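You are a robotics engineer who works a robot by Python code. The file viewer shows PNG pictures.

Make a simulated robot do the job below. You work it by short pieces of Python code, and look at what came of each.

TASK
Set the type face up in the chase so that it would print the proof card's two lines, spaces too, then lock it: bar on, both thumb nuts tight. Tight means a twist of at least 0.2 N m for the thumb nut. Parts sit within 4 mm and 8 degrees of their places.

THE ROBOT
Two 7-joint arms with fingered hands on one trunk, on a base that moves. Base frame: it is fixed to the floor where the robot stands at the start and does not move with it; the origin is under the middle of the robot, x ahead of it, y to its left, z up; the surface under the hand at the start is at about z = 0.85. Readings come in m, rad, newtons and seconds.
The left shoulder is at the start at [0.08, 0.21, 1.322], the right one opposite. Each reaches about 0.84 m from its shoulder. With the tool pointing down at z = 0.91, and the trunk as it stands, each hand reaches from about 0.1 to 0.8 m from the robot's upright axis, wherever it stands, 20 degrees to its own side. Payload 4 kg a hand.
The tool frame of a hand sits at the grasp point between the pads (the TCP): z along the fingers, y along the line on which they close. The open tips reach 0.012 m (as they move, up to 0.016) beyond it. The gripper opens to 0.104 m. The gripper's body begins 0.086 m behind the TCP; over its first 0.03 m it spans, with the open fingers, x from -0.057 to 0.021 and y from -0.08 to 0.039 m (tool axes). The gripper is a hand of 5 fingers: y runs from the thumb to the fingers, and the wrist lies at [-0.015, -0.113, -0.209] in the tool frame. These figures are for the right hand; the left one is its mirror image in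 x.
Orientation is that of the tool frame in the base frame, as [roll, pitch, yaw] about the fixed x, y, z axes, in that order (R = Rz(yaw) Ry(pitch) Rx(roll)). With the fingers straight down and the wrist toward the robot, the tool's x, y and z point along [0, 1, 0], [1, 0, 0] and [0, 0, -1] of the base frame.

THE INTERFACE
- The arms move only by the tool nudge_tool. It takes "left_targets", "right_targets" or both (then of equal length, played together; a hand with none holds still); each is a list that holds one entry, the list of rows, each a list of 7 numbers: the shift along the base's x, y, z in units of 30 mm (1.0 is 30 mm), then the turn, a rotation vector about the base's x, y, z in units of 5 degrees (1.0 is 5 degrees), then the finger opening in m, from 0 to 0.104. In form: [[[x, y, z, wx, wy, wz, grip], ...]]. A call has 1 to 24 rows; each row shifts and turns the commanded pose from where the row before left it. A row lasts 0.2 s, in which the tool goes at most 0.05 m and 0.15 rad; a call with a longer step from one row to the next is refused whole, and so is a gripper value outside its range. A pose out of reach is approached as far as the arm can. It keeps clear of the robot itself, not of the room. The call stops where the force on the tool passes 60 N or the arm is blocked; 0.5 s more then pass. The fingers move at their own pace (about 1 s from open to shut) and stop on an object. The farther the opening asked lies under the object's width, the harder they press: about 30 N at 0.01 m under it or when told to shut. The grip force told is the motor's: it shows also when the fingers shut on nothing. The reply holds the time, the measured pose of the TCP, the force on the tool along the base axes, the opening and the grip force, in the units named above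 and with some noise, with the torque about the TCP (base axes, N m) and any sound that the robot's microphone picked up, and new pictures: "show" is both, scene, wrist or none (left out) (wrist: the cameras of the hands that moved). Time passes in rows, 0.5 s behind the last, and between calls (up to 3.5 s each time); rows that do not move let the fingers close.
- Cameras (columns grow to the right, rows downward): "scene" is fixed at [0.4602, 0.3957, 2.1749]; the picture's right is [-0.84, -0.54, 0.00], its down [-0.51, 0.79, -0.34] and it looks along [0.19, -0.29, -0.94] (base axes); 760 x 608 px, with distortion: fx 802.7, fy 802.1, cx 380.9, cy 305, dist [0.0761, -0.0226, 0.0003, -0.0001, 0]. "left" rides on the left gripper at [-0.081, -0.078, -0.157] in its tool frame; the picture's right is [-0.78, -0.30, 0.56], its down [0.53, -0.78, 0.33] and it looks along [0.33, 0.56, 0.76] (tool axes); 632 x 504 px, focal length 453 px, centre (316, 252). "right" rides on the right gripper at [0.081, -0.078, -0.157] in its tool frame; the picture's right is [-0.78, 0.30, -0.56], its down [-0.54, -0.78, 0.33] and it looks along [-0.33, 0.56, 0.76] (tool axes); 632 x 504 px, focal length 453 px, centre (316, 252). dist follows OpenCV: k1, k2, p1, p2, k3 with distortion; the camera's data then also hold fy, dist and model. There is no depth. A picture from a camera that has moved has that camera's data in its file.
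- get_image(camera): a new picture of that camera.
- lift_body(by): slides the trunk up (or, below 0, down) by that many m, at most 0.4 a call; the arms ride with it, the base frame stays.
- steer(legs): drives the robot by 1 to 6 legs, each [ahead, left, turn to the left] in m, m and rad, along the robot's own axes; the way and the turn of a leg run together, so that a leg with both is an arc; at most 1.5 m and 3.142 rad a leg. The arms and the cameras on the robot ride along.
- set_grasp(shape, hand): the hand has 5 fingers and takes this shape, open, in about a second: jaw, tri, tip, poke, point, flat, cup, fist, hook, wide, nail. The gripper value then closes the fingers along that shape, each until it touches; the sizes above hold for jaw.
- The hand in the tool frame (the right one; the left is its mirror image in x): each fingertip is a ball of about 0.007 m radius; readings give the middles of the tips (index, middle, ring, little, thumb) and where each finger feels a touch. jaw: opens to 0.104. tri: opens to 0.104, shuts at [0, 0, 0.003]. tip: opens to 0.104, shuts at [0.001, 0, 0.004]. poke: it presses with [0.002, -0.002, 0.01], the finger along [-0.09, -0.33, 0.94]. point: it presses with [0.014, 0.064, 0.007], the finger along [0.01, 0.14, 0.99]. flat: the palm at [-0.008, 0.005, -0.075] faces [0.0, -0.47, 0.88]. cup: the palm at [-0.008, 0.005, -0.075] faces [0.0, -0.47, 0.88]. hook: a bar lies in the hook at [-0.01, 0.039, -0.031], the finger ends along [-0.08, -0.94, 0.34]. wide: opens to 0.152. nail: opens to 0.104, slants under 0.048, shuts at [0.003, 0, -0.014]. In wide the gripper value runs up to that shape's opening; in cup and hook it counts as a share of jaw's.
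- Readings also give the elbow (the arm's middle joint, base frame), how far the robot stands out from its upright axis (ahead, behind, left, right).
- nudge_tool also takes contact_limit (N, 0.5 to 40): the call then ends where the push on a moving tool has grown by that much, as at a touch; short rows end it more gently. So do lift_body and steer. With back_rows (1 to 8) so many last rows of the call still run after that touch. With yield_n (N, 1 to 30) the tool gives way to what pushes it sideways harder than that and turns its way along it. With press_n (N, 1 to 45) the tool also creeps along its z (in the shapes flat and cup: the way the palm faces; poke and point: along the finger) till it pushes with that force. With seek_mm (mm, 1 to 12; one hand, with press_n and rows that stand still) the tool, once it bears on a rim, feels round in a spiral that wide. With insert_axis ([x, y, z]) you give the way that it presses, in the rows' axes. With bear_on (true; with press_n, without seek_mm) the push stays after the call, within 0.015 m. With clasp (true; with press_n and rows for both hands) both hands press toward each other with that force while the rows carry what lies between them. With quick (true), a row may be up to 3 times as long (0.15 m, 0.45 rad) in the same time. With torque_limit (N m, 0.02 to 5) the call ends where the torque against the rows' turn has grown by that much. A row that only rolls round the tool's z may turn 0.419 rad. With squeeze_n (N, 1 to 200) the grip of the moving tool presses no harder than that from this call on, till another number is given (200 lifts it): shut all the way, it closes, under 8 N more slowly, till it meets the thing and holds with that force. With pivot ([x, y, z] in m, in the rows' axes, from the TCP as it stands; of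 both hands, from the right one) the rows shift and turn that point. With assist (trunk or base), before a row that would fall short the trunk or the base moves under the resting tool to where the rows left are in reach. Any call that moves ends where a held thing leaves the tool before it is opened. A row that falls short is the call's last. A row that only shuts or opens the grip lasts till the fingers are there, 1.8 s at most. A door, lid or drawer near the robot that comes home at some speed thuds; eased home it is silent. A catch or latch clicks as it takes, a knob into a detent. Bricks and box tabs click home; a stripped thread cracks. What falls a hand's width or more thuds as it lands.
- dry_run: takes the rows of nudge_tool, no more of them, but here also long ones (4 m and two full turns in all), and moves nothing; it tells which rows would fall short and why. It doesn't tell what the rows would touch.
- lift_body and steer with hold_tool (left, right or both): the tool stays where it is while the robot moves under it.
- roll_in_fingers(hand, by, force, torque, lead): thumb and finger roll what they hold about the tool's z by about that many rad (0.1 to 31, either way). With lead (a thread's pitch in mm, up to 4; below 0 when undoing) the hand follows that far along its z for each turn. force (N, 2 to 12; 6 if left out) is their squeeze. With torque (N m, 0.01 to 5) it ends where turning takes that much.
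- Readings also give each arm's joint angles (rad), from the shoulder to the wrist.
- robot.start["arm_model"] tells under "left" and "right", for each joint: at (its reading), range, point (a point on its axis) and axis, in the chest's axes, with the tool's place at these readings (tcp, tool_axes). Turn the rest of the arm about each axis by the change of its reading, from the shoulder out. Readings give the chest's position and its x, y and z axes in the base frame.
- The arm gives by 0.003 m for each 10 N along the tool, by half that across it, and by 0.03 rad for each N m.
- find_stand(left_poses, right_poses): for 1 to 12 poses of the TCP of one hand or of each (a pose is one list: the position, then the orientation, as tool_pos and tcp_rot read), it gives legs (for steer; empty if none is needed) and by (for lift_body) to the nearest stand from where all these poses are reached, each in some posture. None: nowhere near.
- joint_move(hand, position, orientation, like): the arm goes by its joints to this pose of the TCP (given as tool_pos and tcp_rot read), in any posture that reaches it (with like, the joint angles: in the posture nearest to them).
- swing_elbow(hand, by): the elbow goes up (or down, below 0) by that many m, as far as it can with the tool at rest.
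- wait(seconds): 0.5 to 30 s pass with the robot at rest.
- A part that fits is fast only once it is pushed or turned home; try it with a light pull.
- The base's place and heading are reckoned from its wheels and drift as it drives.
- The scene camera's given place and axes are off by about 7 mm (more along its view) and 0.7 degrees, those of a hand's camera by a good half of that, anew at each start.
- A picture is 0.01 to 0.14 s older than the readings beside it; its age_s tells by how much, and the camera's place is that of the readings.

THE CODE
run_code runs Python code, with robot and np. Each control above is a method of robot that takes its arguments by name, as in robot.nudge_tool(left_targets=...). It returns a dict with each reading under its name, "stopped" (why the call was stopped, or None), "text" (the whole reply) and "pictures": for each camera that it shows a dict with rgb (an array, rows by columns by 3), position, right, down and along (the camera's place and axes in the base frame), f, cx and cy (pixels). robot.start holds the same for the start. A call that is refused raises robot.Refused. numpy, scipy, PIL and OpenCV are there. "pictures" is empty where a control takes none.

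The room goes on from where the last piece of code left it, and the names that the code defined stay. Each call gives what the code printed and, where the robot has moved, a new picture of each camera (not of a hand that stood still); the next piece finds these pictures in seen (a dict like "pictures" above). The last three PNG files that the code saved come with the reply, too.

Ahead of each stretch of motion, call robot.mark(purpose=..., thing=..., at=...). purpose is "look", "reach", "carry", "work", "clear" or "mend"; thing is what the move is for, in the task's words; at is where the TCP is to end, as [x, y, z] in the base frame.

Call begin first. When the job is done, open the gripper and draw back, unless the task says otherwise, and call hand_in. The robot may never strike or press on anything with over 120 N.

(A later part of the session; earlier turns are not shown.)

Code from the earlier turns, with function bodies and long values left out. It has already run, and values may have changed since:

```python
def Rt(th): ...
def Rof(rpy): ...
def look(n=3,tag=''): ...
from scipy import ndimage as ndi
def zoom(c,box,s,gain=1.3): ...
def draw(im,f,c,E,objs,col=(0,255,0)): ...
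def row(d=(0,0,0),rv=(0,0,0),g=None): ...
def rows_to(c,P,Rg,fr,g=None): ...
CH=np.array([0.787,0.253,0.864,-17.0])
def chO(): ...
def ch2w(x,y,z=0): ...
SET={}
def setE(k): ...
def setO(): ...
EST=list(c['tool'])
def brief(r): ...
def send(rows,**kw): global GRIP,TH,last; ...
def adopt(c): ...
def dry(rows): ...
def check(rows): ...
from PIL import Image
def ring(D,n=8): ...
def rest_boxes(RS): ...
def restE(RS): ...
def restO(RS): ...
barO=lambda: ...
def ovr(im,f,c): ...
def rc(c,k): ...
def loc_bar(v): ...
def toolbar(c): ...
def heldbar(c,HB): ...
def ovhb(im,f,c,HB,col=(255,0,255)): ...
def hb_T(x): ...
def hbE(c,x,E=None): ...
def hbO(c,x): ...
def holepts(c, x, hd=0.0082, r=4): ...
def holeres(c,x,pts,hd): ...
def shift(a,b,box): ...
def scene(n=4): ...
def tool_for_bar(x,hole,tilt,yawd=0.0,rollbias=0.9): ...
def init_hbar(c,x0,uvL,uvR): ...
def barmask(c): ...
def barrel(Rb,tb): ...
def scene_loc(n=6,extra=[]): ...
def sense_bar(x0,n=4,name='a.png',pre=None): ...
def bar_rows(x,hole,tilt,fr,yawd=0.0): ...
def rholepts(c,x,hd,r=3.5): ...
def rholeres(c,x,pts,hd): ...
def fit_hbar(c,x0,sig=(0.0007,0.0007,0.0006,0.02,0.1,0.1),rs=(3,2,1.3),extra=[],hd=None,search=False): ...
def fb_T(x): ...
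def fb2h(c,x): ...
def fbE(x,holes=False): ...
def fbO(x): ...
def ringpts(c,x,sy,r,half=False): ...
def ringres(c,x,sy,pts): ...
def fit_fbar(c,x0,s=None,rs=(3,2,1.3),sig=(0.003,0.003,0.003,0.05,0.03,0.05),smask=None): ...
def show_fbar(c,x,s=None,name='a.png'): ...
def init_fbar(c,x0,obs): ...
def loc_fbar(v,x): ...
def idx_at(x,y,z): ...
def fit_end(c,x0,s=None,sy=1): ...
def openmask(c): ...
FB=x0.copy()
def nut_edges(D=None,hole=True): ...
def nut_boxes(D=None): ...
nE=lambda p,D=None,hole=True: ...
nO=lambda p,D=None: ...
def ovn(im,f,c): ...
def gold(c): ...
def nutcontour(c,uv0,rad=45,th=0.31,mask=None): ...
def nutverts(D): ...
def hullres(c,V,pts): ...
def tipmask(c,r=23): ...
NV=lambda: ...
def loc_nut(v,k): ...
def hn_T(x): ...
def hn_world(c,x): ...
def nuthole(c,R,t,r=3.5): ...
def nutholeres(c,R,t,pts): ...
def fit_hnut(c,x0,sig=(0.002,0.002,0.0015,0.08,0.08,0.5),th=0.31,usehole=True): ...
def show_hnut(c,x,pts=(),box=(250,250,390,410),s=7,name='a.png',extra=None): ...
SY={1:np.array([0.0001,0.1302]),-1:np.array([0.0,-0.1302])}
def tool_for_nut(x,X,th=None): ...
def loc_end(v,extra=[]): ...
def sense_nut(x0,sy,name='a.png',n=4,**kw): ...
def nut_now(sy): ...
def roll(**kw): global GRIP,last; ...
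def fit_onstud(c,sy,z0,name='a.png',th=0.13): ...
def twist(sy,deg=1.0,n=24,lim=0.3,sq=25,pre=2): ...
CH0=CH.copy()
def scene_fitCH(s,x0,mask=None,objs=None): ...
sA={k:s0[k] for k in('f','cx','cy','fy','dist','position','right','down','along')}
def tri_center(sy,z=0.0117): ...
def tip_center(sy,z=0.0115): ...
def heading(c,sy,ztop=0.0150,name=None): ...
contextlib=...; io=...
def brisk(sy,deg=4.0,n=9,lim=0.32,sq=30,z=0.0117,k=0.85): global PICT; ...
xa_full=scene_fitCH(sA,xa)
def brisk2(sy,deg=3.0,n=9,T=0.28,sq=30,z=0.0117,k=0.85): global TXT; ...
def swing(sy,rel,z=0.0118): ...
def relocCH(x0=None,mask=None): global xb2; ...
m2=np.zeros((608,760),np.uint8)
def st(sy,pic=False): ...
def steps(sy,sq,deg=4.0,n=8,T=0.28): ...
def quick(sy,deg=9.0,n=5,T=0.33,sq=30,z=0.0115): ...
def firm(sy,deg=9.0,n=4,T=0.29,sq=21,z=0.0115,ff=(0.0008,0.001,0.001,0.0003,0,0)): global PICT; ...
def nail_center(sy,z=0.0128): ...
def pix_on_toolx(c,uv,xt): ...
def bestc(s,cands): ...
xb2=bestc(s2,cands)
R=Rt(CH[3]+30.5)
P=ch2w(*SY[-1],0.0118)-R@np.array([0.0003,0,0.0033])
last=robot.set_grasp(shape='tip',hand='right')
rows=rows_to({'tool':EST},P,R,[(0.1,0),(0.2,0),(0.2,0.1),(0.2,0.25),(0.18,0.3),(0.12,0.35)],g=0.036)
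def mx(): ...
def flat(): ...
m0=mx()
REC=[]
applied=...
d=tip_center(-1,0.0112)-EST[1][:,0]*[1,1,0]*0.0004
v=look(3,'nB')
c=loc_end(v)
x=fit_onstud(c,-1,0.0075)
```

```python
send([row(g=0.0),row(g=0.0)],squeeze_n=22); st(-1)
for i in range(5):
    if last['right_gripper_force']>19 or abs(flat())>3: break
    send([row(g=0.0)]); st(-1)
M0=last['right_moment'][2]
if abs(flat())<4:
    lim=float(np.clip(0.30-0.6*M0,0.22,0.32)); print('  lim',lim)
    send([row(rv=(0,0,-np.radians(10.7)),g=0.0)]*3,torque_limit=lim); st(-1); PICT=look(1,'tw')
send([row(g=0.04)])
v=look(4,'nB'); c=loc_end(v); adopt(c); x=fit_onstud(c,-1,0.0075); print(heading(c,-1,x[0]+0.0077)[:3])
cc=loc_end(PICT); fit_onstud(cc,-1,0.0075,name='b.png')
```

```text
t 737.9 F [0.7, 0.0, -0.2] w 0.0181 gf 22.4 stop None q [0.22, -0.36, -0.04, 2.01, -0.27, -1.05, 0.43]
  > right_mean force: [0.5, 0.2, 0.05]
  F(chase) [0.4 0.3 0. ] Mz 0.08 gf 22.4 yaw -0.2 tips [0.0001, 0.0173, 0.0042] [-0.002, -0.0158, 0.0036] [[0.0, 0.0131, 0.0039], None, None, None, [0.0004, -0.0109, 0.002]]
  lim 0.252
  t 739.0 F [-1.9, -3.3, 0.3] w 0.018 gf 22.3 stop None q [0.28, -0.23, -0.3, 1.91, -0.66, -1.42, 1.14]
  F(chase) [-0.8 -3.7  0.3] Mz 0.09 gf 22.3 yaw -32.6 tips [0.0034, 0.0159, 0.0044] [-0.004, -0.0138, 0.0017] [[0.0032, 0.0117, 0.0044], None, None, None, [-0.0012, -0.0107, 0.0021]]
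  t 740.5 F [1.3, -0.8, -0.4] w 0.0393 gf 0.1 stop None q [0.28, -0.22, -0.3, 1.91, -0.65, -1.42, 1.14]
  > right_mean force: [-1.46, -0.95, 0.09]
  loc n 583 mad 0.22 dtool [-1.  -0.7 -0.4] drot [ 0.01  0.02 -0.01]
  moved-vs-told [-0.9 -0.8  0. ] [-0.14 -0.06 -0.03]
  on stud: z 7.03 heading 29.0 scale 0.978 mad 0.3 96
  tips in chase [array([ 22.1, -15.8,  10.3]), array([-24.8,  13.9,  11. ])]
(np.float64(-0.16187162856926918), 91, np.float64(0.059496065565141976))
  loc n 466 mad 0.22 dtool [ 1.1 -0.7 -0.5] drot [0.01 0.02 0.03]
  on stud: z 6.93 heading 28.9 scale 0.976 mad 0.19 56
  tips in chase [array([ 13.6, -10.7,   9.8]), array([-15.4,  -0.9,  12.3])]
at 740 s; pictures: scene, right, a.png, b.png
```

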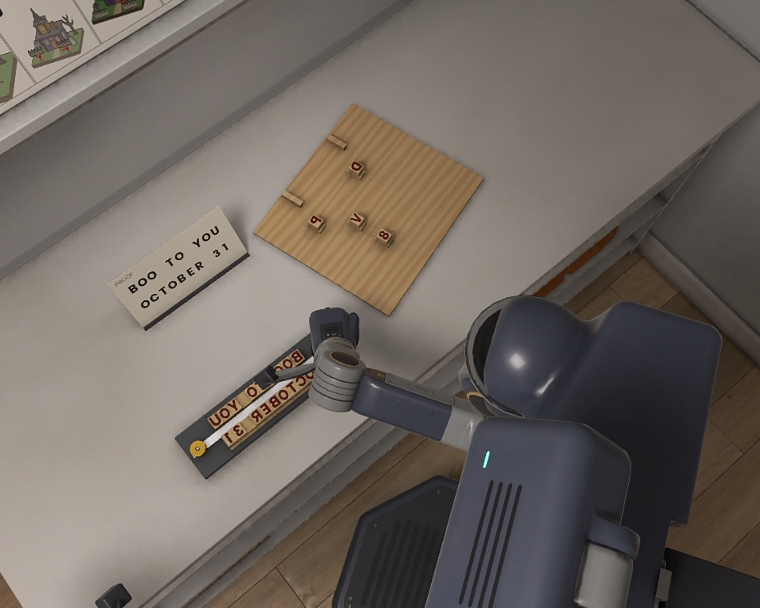

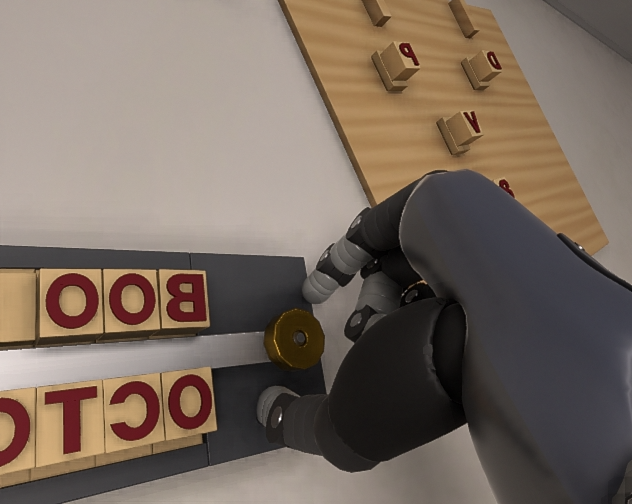

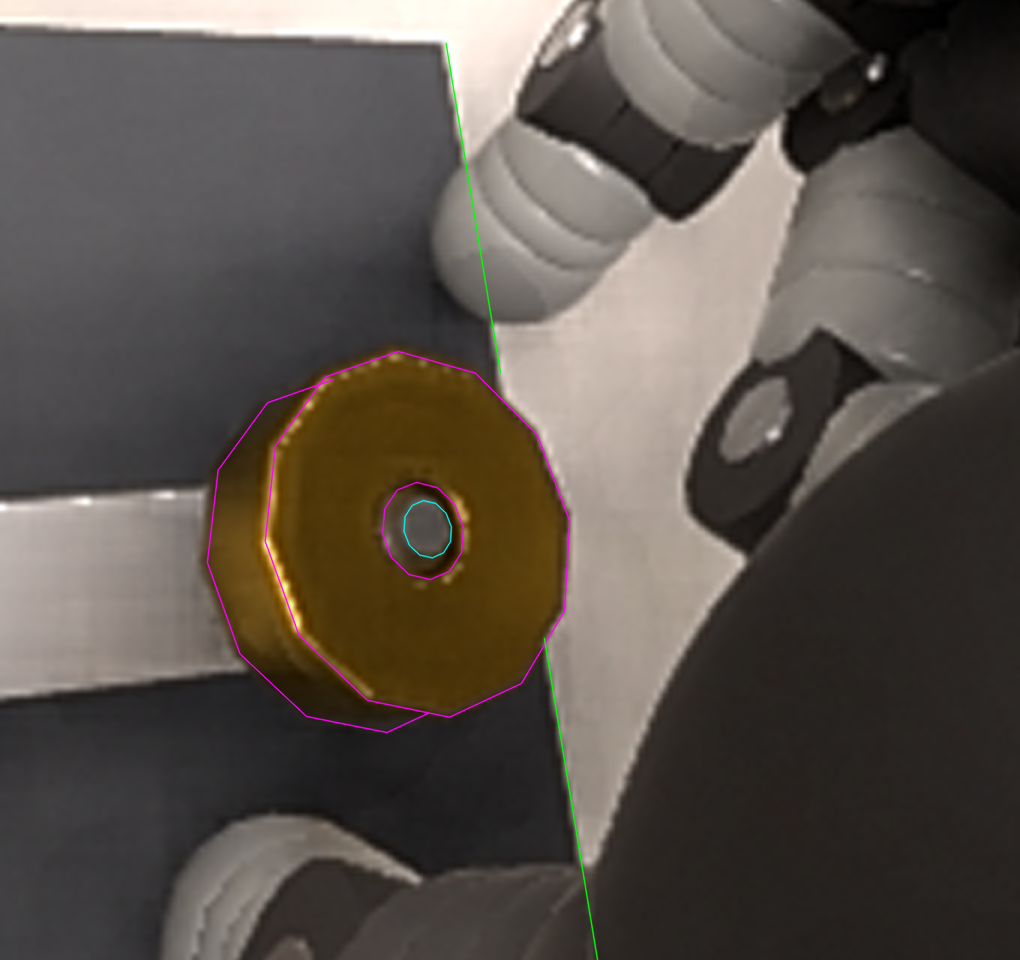

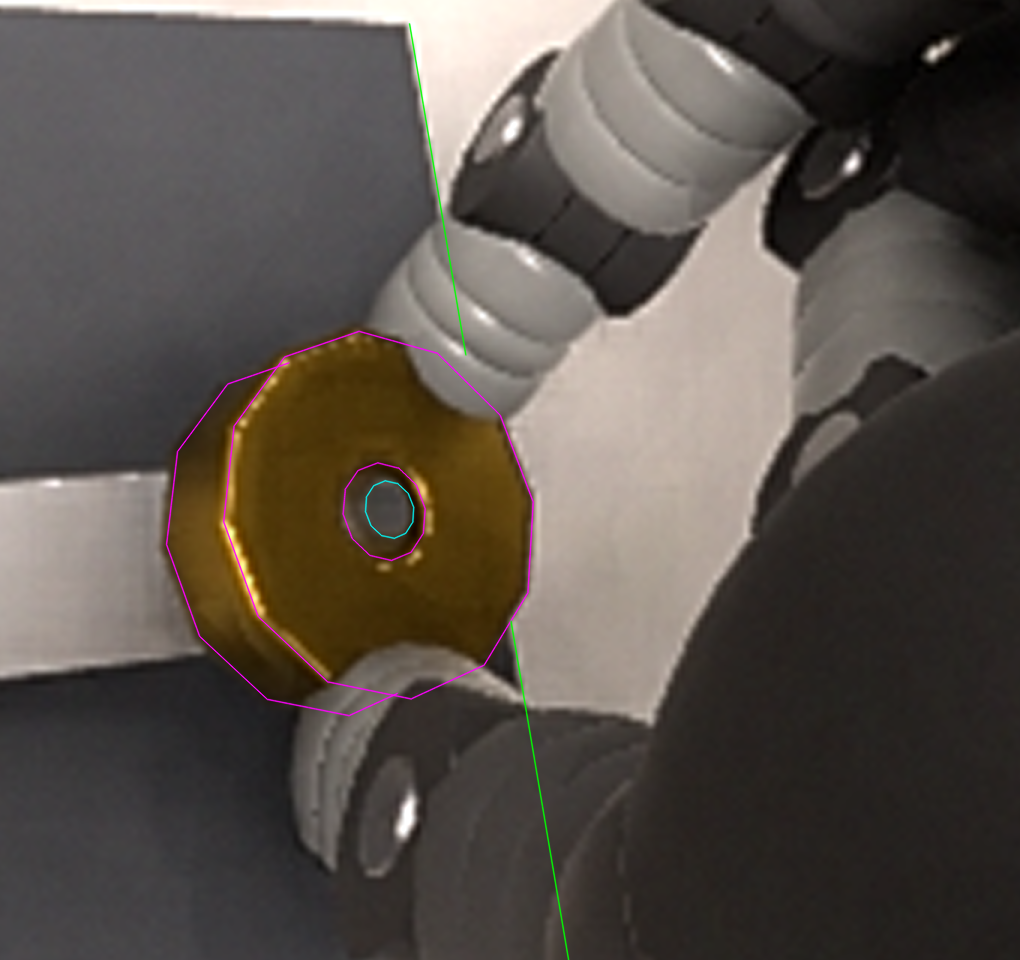

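```python
c=swing(-1,29.5,z=0.0114)
d=tip_center(-1,0.0113)-EST[1][:,0]*[1,1,0]*0.0002; print(d*1000)
send([row(d*0.6,g=0.030),row(d*0.4,g=0.027),row(g=0.012),row(g=0.012)],squeeze_n=10); st(-1)
v=look(3,'nB'); c=loc_end(v); x=fit_onstud(c,-1,0.0075); adopt(c)
t=c['tips']; print('nut axis in tool',(EST[1].T@(ch2w(*SY[-1],0.011)-EST[0])*1000).round(1),'tips mid',((t[0]+t[4])/2*1000).round(1))
```

```text
t 742.8 F [0.2, 0.2, -0.2] w 0.0388 gf 0.1 stop None q [0.12, -0.34, 0.28, 1.98, 0.32, -1.05, -0.38]
  loc n 610 mad 0.21 dtool [ 0.4 -0.1  0.5] drot [ 0.05 -0.03 -0.02]
  moved-vs-told [1.1 1.  0.4] [ 0.38  0.35 -0.05]
  on stud: z 7.89 heading 0.8 scale 0.985 mad 0.26 96
  tips in chase [array([23.6, 14. , 10.9]), array([-24. , -12.2,  12. ])]
  heading (np.float64(0.7952698965231466), 106, np.float64(0.05023285515991027)) [-0.99405028 -1.31423311  0.24711491]
[-0.95250031 -1.50986328 -0.15288509]
  t 744.7 F [0.5, 1.1, -0.1] w 0.0257 gf 3.9 stop None q [0.12, -0.34, 0.28, 1.98, 0.32, -1.05, -0.38]
  > right_mean force: [0.53, 0.72, 0.16]
  F(chase) [0.3 0.8 0.2] Mz 0.01 gf 3.9 yaw 29.3 tips [0.0007, 0.0191, 0.0031] [-0.0008, -0.0174, 0.0018] [[-0.0001, 0.0137, 0.0031], None, None, None, [0.0004, -0.0118, 0.0026]]
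  loc n 586 mad 0.21 dtool [ 0.3 -1.   0.7] drot [ 0.06  0.   -0.04]
  on stud: z 7.84 heading 29.3 scale 0.985 mad 0.24 62
  tips in chase [array([16.1,  9.8, 11.2]), array([-15. ,  -9.4,  12.6])]
  moved-vs-told [-0.4  0.7 -0.6] [-0.02 -0.12 -0.15]
nut axis in tool [0.  0.3 3.3] tips mid [-0.1  0.8  2.4]
at 745 s; pictures: scene, right, a.png
```

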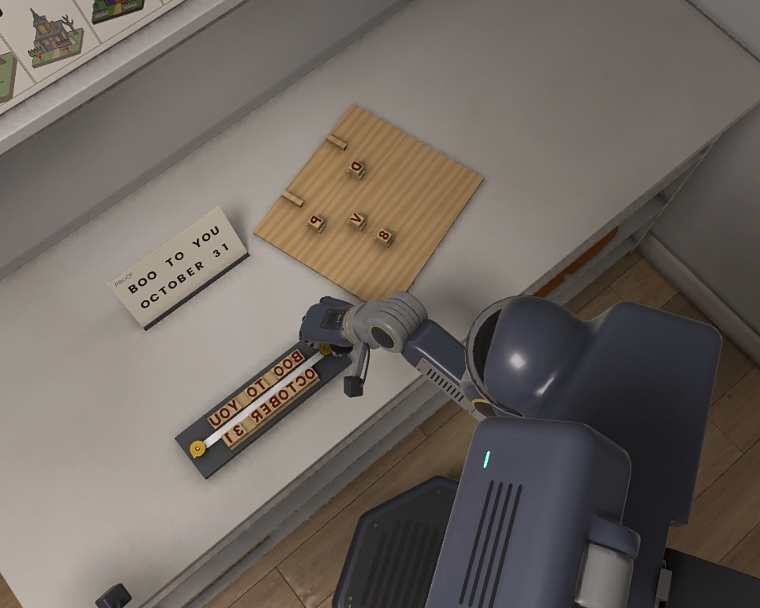

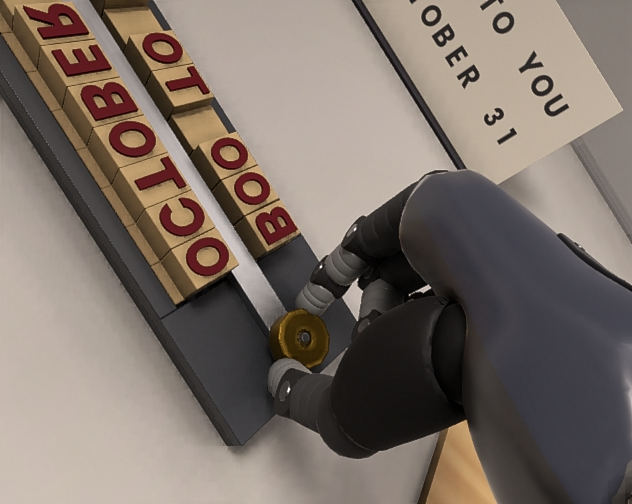

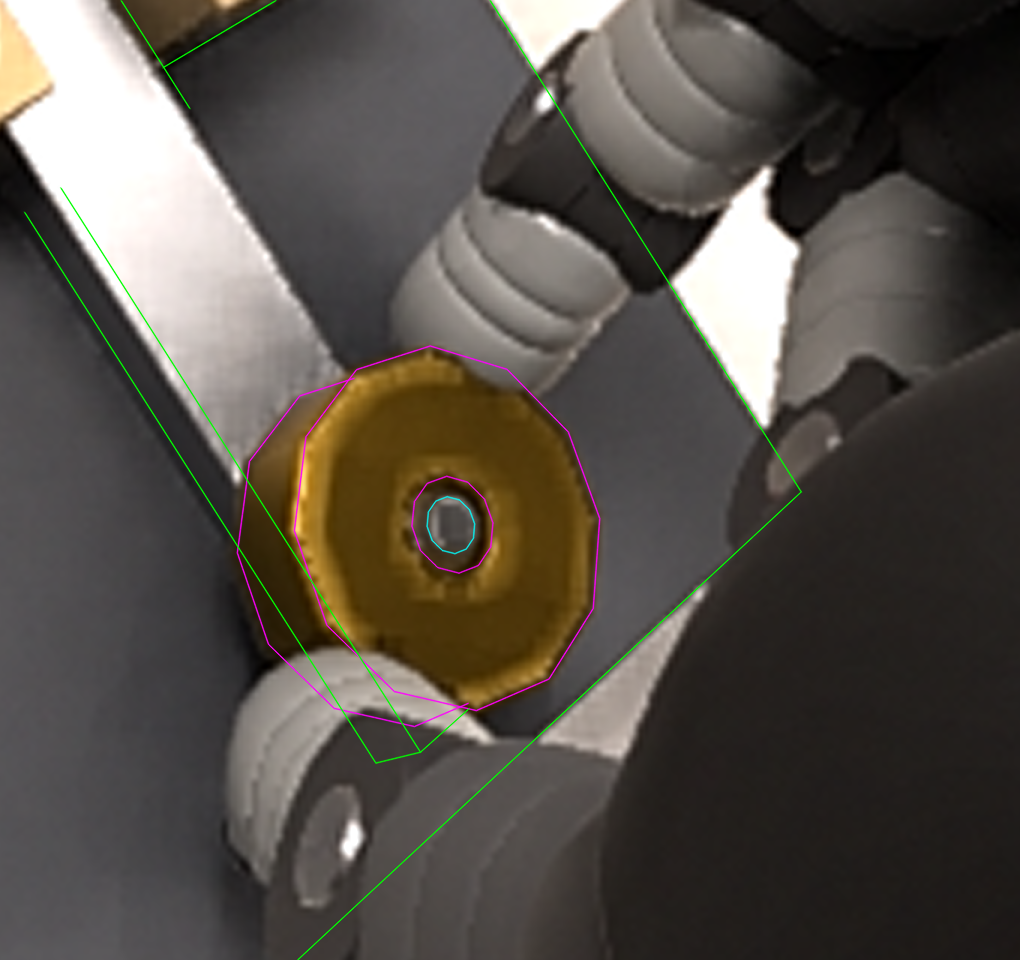

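```python
fast=lambda a=18,n=3:[row(rv=EST[1][:,2]*np.radians(a),g=0.0)]*n
print(dry(fast()))
send([row(-EST[1][:,0]*[1,1,0]*0.0004,g=0.0),row(g=0.0)],squeeze_n=27); st(-1)
for i in range(5):
    if last['right_gripper_force']>23 or abs(flat())>2.5: break
    send([row(g=0.0)]); st(-1)
M0=last['right_moment'][2]
if abs(flat())<4.5:
    lim=float(np.clip(0.35-0.6*M0,0.25,0.36)); print('  lim',lim)
    try: send(fast(),torque_limit=lim); st(-1); PICT=look(1,'tw')
    except robot.Refused as e: print('refused',e)
send([row(g=0.04)])
v=look(4,'nB'); c=loc_end(v); adopt(c); x=fit_onstud(c,-1,0.0075); print(heading(c,-1,x[0]+0.0077)[:3])
cc=loc_end(PICT); fit_onstud(cc,-1,0.0075,name='b.png')
```

```text
every row is in reach
  t 745.6 F [0.8, 1.6, 1.6] w 0.0231 gf 24.4 stop None q [0.12, -0.34, 0.28, 1.98, 0.32, -1.05, -0.38]
  F(chase) [0.3 1.8 1.6] Mz -0.04 gf 24.4 yaw 29.2 tips [0.0004, 0.0176, 0.004] [0.001, -0.0165, 0.0024] [[-0.0001, 0.0138, 0.0037], None, None, None, [-0.0011, -0.0117, 0.0021]]
  lim 0.36
  t 746.7 F [4.2, 8.9, 0.5] w 0.0117 gf 26.3 stop None q [0.27, -0.27, -0.26, 1.95, -0.59, -1.31, 0.98]
  F(chase) [1.3 9.8 0.5] Mz 0.02 gf 26.3 yaw -24.0 tips [0.0027, 0.0017, -0.0008] [-0.0003, -0.0056, 0.0002] None
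  t 749.5 F [0.0, -0.8, 0.2] w 0.0414 gf 0.1 stop None q [0.27, -0.26, -0.26, 1.94, -0.59, -1.31, 0.99]
  > right_mean force: [0.16, 0.94, 0.19]
  (estimate reset) [1.4 5.9 1.4]
  loc n 490 mad 0.25 dtool [ 2.1 -0.7  1.5] drot [-0.02 -0.    0.1 ]
  moved-vs-told [ 2.2 -0.5  0. ] [-0.02 -0.16  0.11]
  on stud: z 16.75 heading 7.1 scale 0.914 mad 1.28 96
  tips in chase [array([27.7, -5. , 12.3]), array([-23.3,  16.2,  12.4])]
(np.float64(7.405817468046887), 50, np.float64(0.32714562854009177))
  loc n 500 mad 0.29 dtool [3.7 1.  0.2] drot [-0.01 -0.01  0.13]
  on stud: z 12.84 heading 7.8 scale 0.987 mad 0.91 25
  tips in chase [array([ 4.6,  9.1, 15.5]), array([-3.3,  9.3, 14.5])]
at 749 s; pictures: scene, right, a.png, b.png
```

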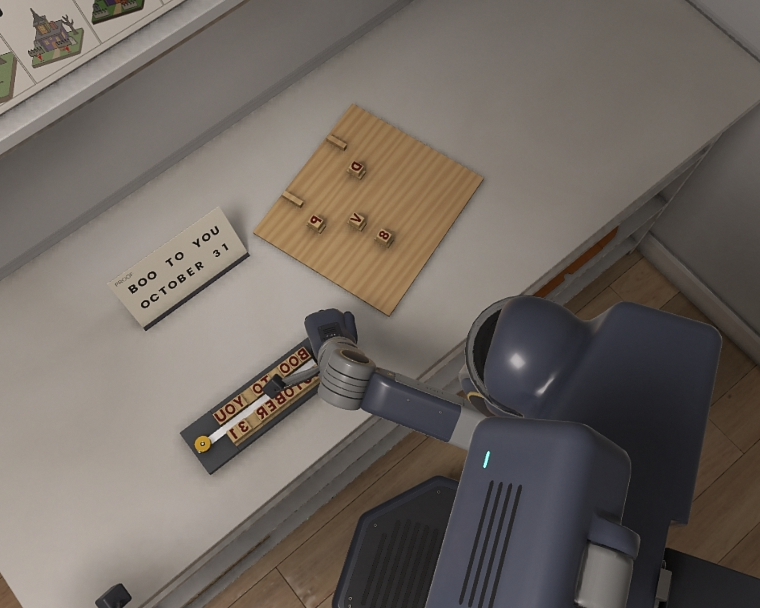

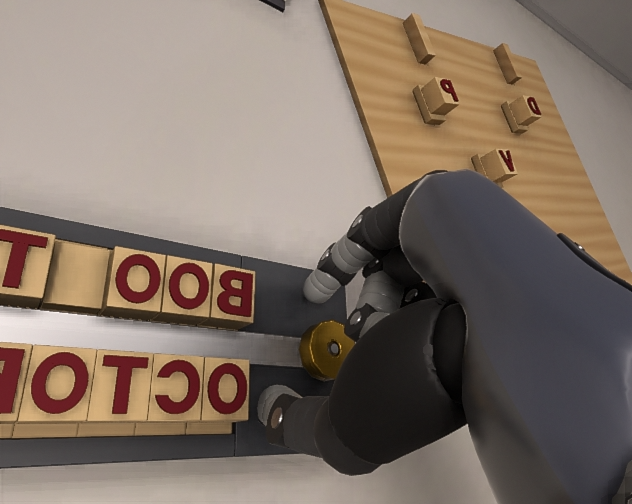

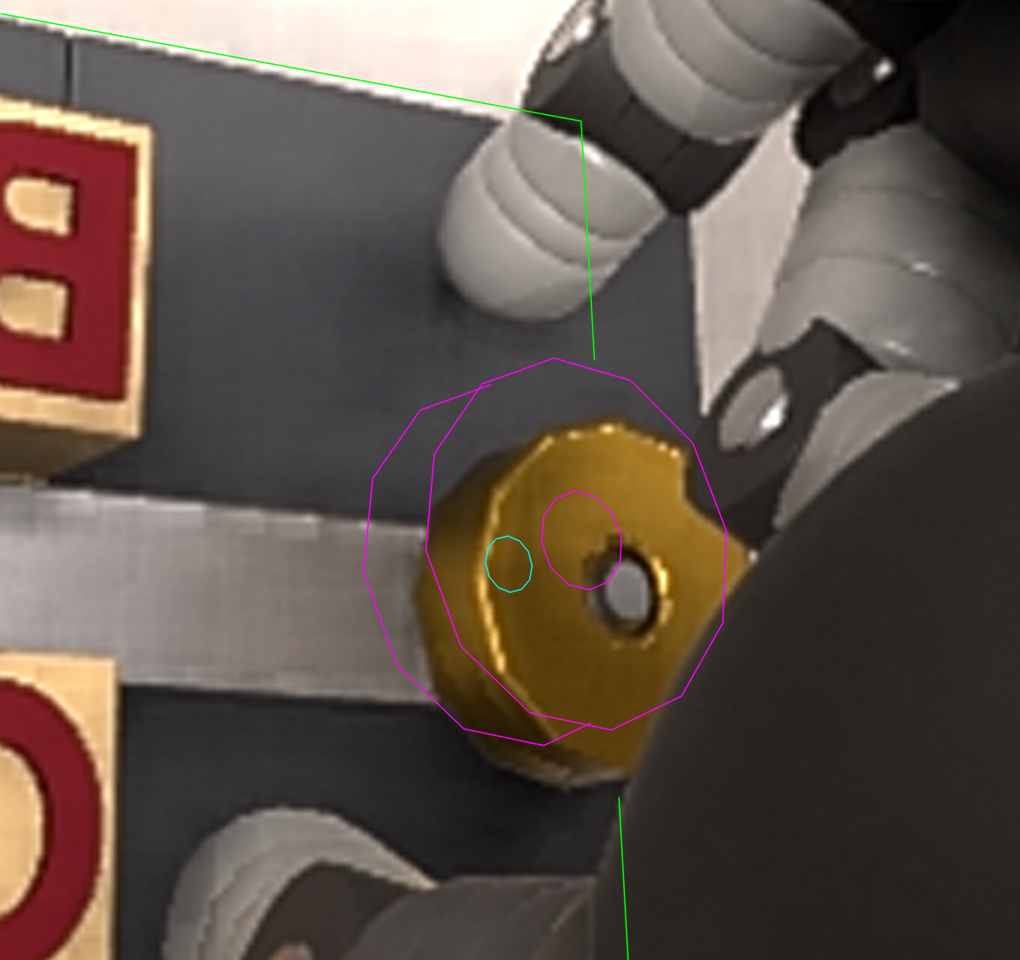

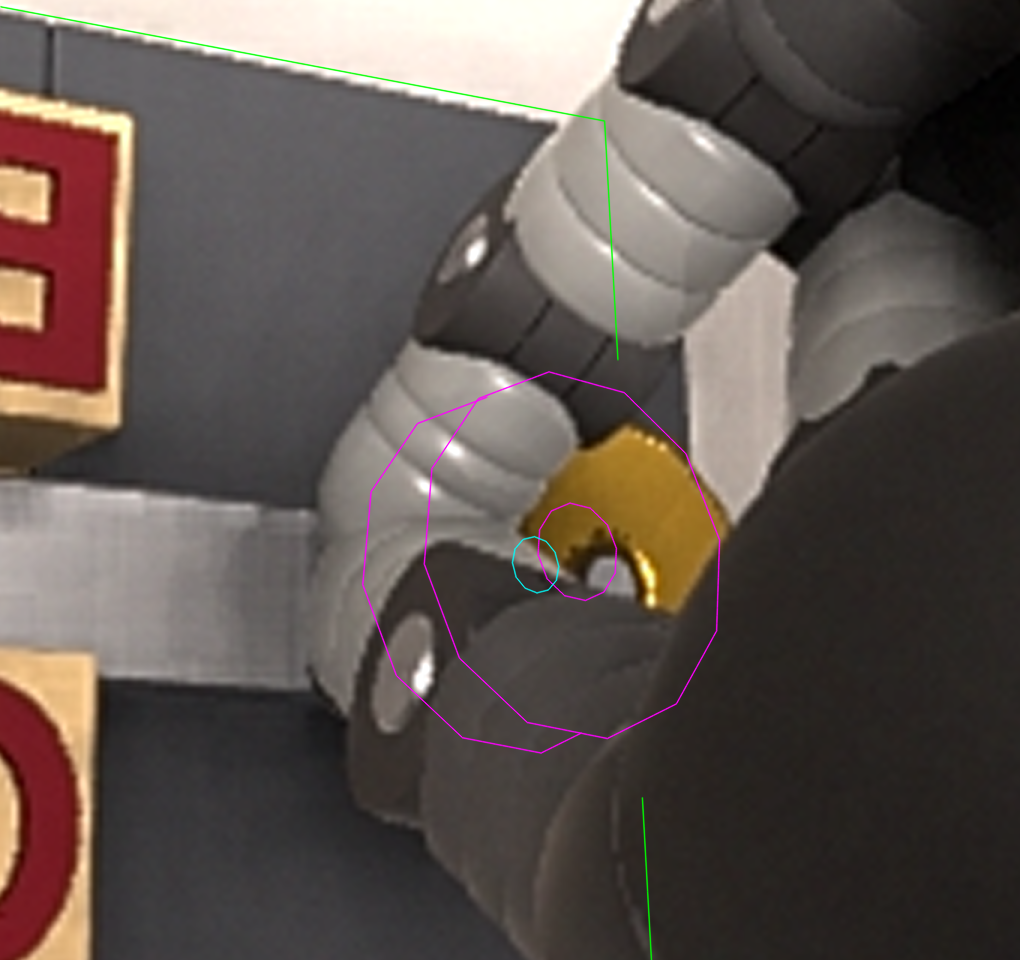

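```python
robot.mark(purpose='clear',thing='thumb nut',at=[float(a) for a in np.array(last['right_tool_pos'])+[-0.003,-0.008,0.03]])
send([row((0,0,0.006)),row((-0.001,-0.003,0.012)),row((-0.002,-0.005,0.012))])
s2=scene(8); cands=[]
with contextlib.redirect_stdout(io.StringIO()):
    for o in([-0.003,-0.010,0],[-0.004,-0.013,0],[-0.003,-0.008,-0.5],[-0.005,-0.012,-0.5],[-0.005,-0.015,0]): cands.append(scene_fitCH(s2,xb2+np.array(o),m2))
print([((q-xa_full)*[1000,1000,1]).round(1) for q in cands])
CH5=CH.copy(); xb2=bestc(s2,cands); dx6=xb2-xa_full; CH[:]=CH0+[dx6[0],dx6[1],0,dx6[2]]; print(dx6*[1000,1000,1])
v=look(6,'nB'); c=loc_end(v); adopt(c); x=fit_onstud(c,-1,0.0075); print(heading(c,-1,x[0]+0.0077)[:3])
```

```text
t 750.4 F [0.6, 0.1, 0.1] w 0.0413 gf 0.1 stop None q [0.29, -0.26, -0.24, 2.04, -0.56, -1.39, 0.9]
  (estimate reset) [-4.2 -6.3  0.1]
[array([ -9.6, -17.6,  -1. ]), array([ -9.6, -17.6,  -1. ]), array([ -9.5, -17.6,  -1. ]), array([ -9.5, -17.6,  -1. ]), array([-11.7, -23.9,  -1. ])]
[10.5 10.5 10.5 10.5  4.2]
[ -9.55047249 -17.58957348  -0.99453312]
  loc n 529 mad 0.24 dtool [-0.3 -1.1 -1. ] drot [ 0.01  0.03 -0.04]
  moved-vs-told [-0.3  0.3 -1.4] [0.05 0.06 0.14]
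  on stud: z 7.34 heading 27.9 scale 0.985 mad 0.3 82
  tips in chase [array([ 26.9, -10.9,  39.9]), array([-22.4,  10.6,  41.1])]
(np.float64(-0.6195682112646619), 86, np.float64(0.07895286918487532))
at 750 s; pictures: scene, right, a.png
```

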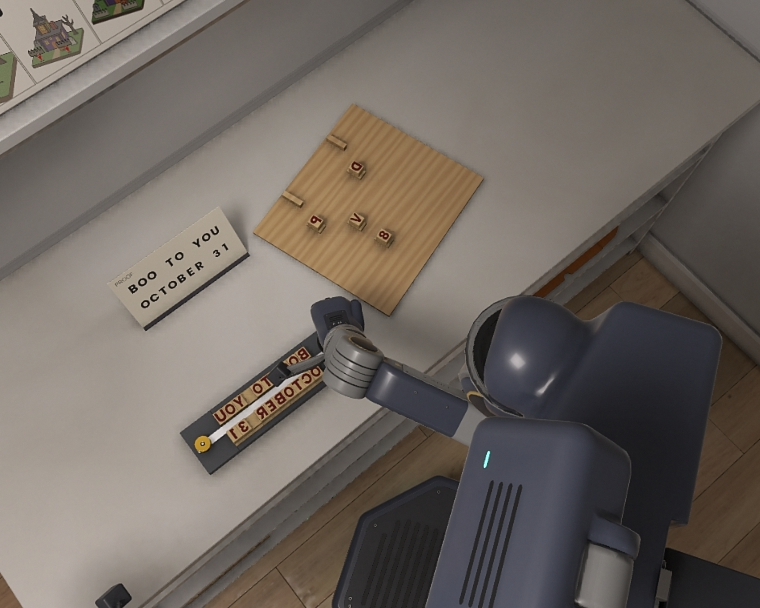

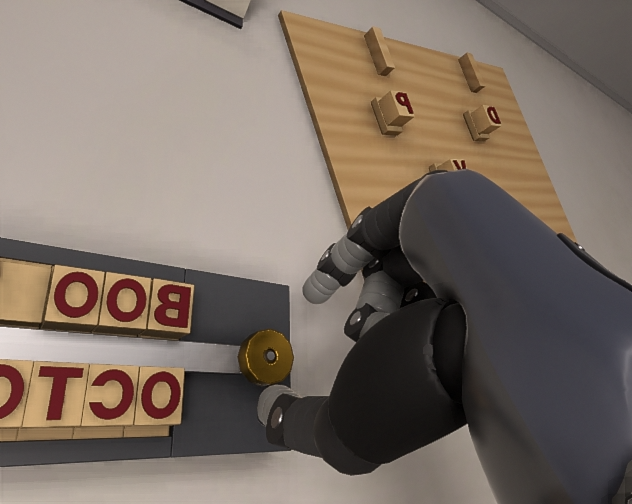

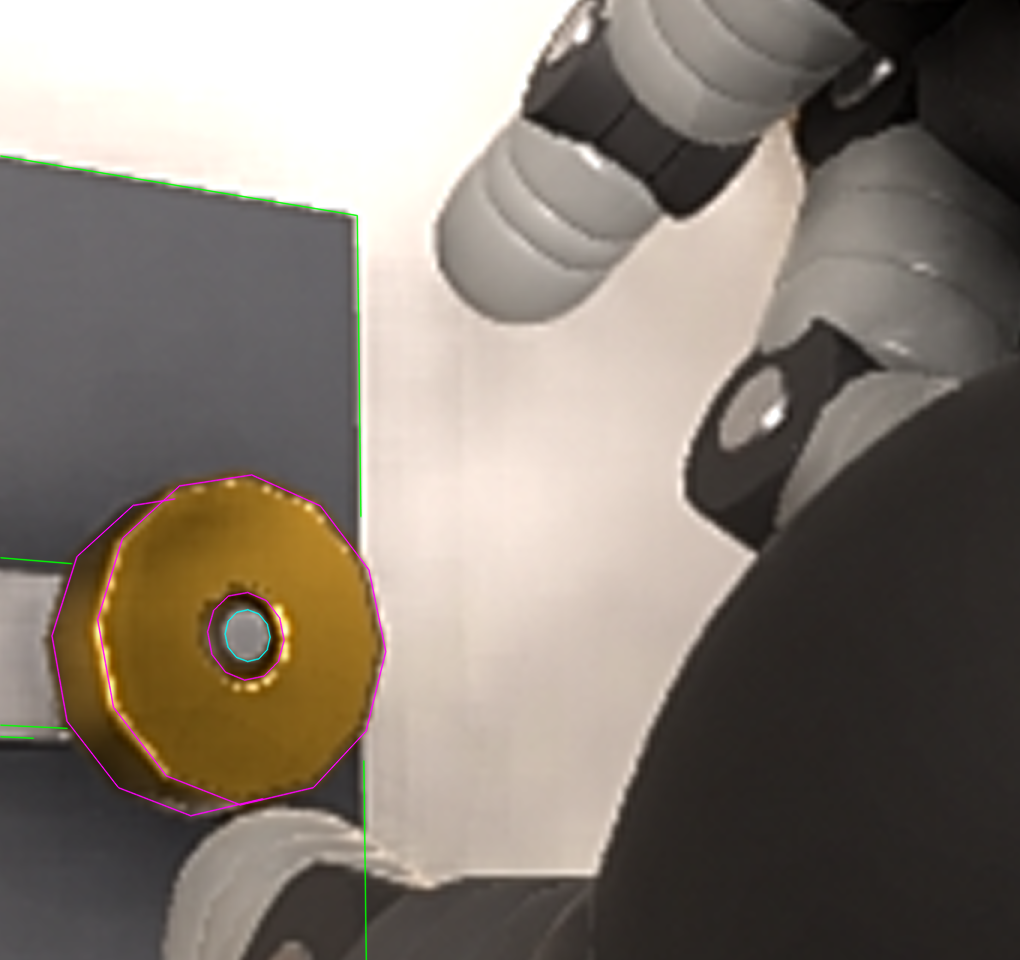

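```python
P=np.array([0.68,0.02,1.04]); R=Rt(-20)
robot.mark(purpose='clear',thing='chase',at=[float(a) for a in P])
rows=rows_to({'tool':EST},P,R,[(0.02,0.1),(0.1,0.2),(0.2,0.24),(0.26,0.2),(0.24,0.15),(0.13,0.08),(0.05,0.03)],g=0.104)
check(rows); send(rows,squeeze_n=200)
s4=scene(10); q=scene_fitCH(s4,xb2); dxf=q-xa_full; CH[:]=CH0+[dxf[0],dxf[1],0,dxf[2]]; print('chase moved',dxf*[1000,1000,1])
im,f=zoom(s4,(170,310,380,485),5,1.3); Image.fromarray(im).save('a.png')
v=look(6,'final'); Image.fromarray(np.clip(v['fl']*1.15,0,255).astype(np.uint8)).resize((1264,1008),Image.BICUBIC).save('b.png')
dif=np.abs(s4['fl']-sA['fl']).max(2); a=np.hstack([np.clip(sA['fl'][90:340,90:500],0,255),np.clip(s4['fl'][90:340,90:500],0,255)]).astype(np.uint8); Image.fromarray(a).resize((1640,500),Image.BICUBIC).save('c.png')
```

```text
t 752.1 F [-1.0, -0.6, 0.1] w 0.0989 gf 0.0 stop None q [0.56, -0.16, 0.27, 2.49, 0.17, -1.69, -0.13]
  fit [ -9.49 -18.12] -0.91 70 0.11
chase moved [ -9.50528162 -17.52342893  -0.97832691]
at 752 s; pictures: scene, right, a.png, b.png, c.png
```

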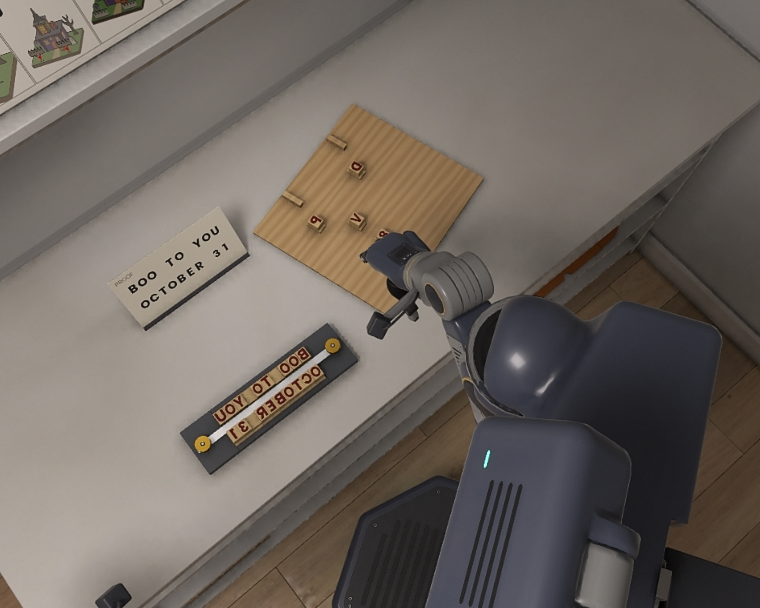

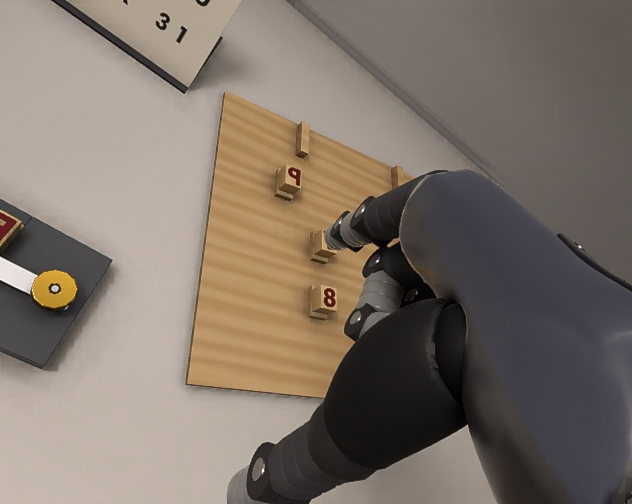

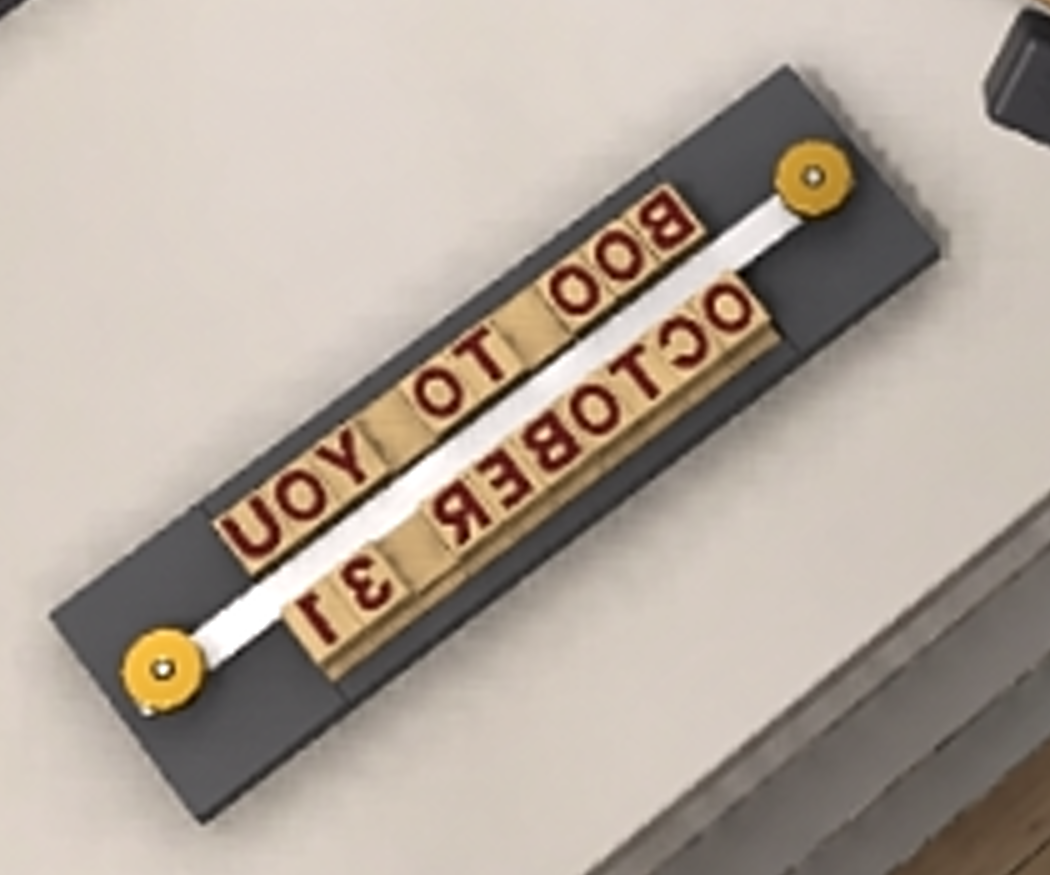

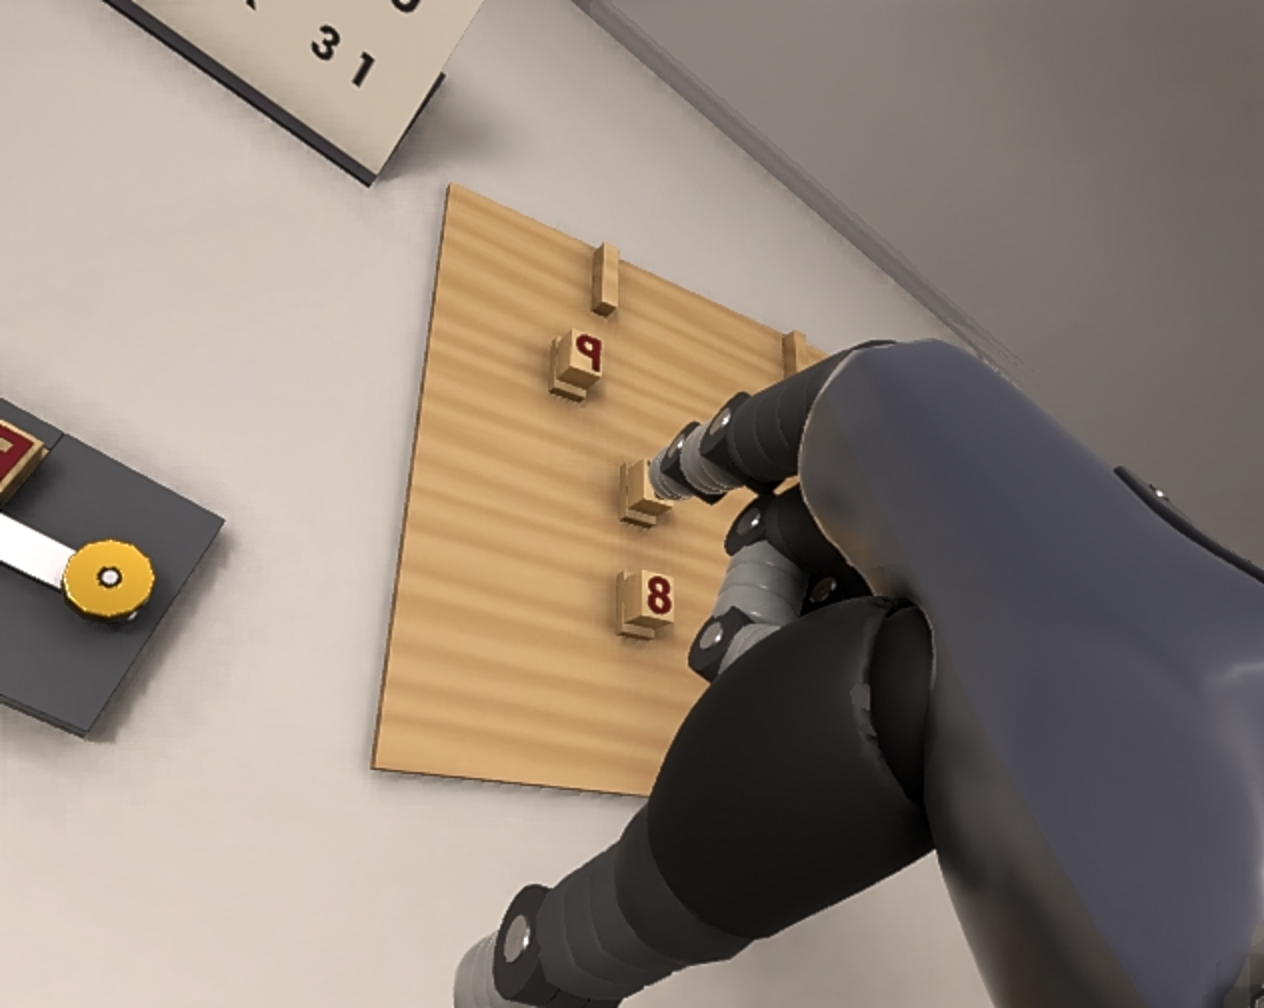

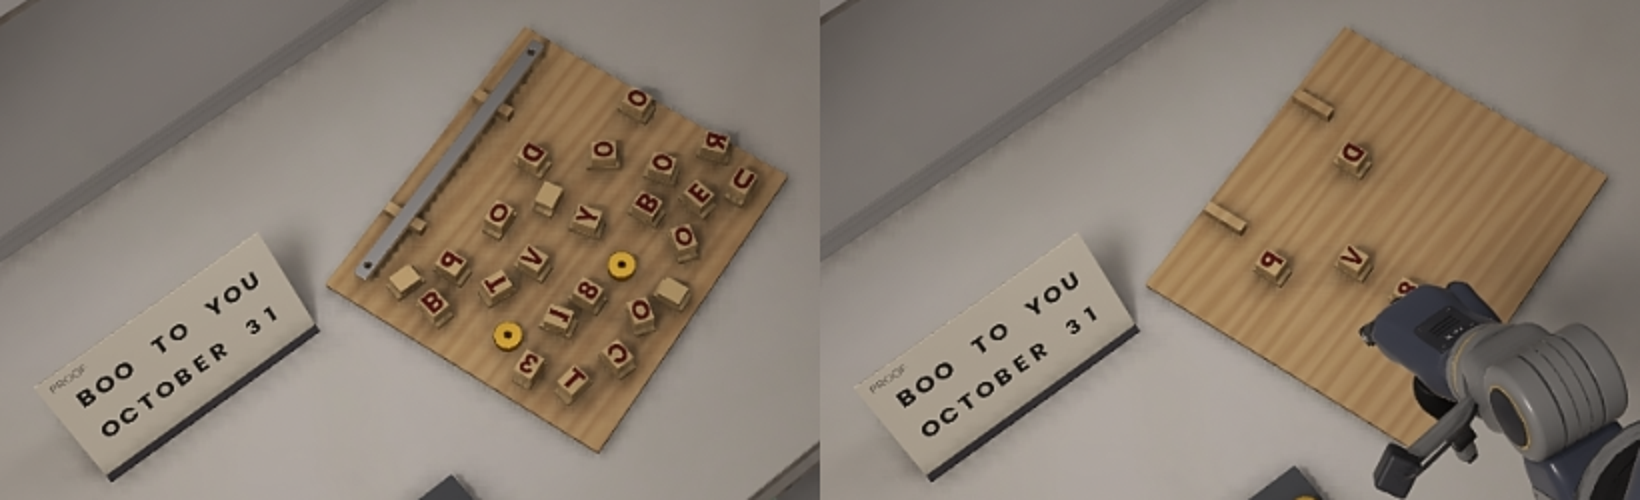

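```python
s=dict(s4); CHs=CH.copy(); CH[:]=CH0+[q[0],q[1],0,q[2]]
im,f=zoom(s,(200,335,335,455),8,1.25); ob=chO()+setO()+fbO(FB)
for k in SET: draw(im,f,s,setE(k),ob)
Image.fromarray(im).save('a.png'); CH[:]=CHs
Image.fromarray(np.ascontiguousarray(np.fliplr(ndi.rotate(zoom(s4,(170,290,380,500),4,1.3)[0],-36,reshape=False))[260:560])).save('b.png')
print(last['right_tool_pos'],last['right_gripper_width'],last['left_tool_pos'],last['left_gripper_width'])
```

```text
[0.6807, 0.0191, 1.0419] 0.0989 [0.7541, 0.649, 1.0729] 0.1037
at 752 s; pictures: a.png, b.png
```

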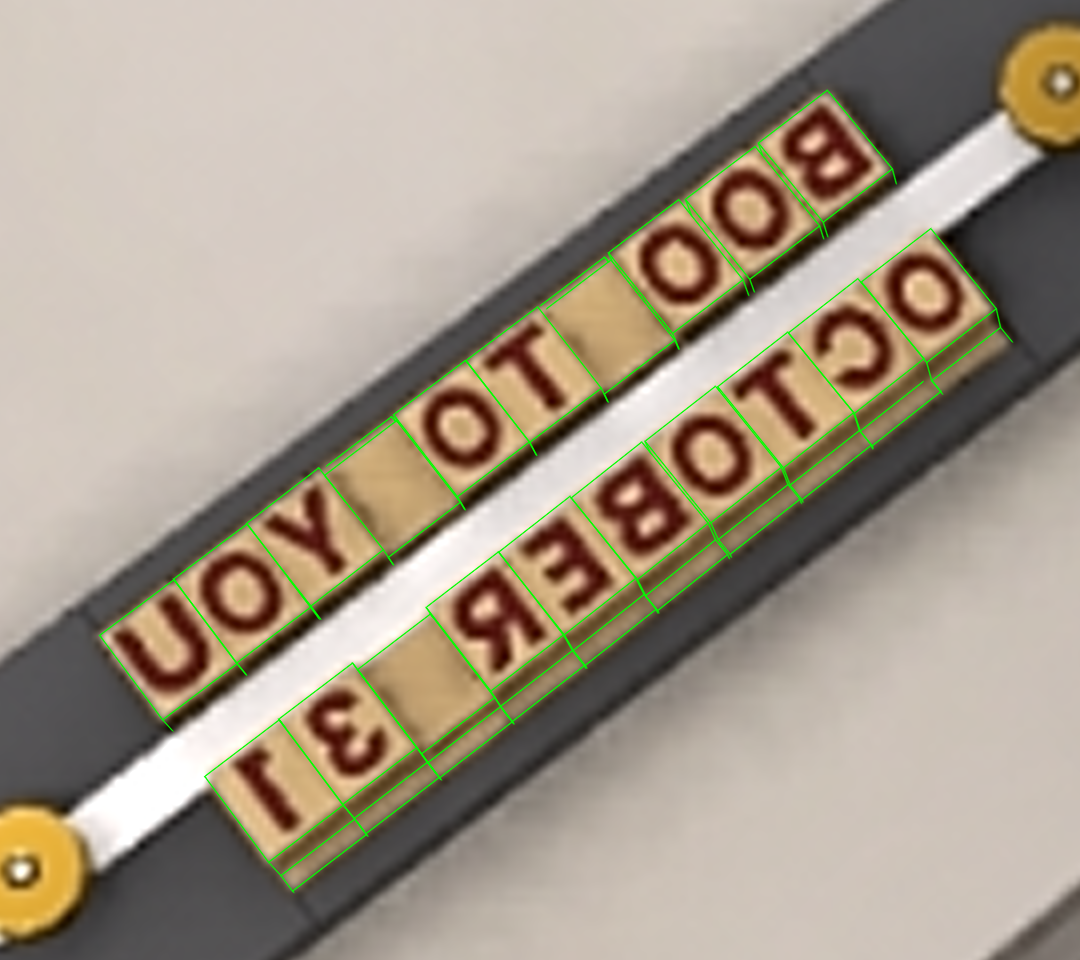

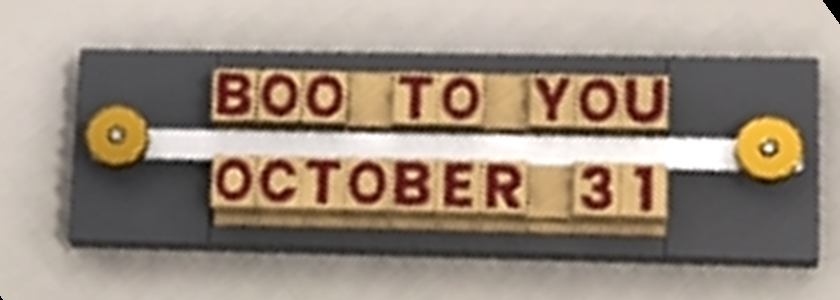

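Request:
hand_in()

```text
Handed in.
```

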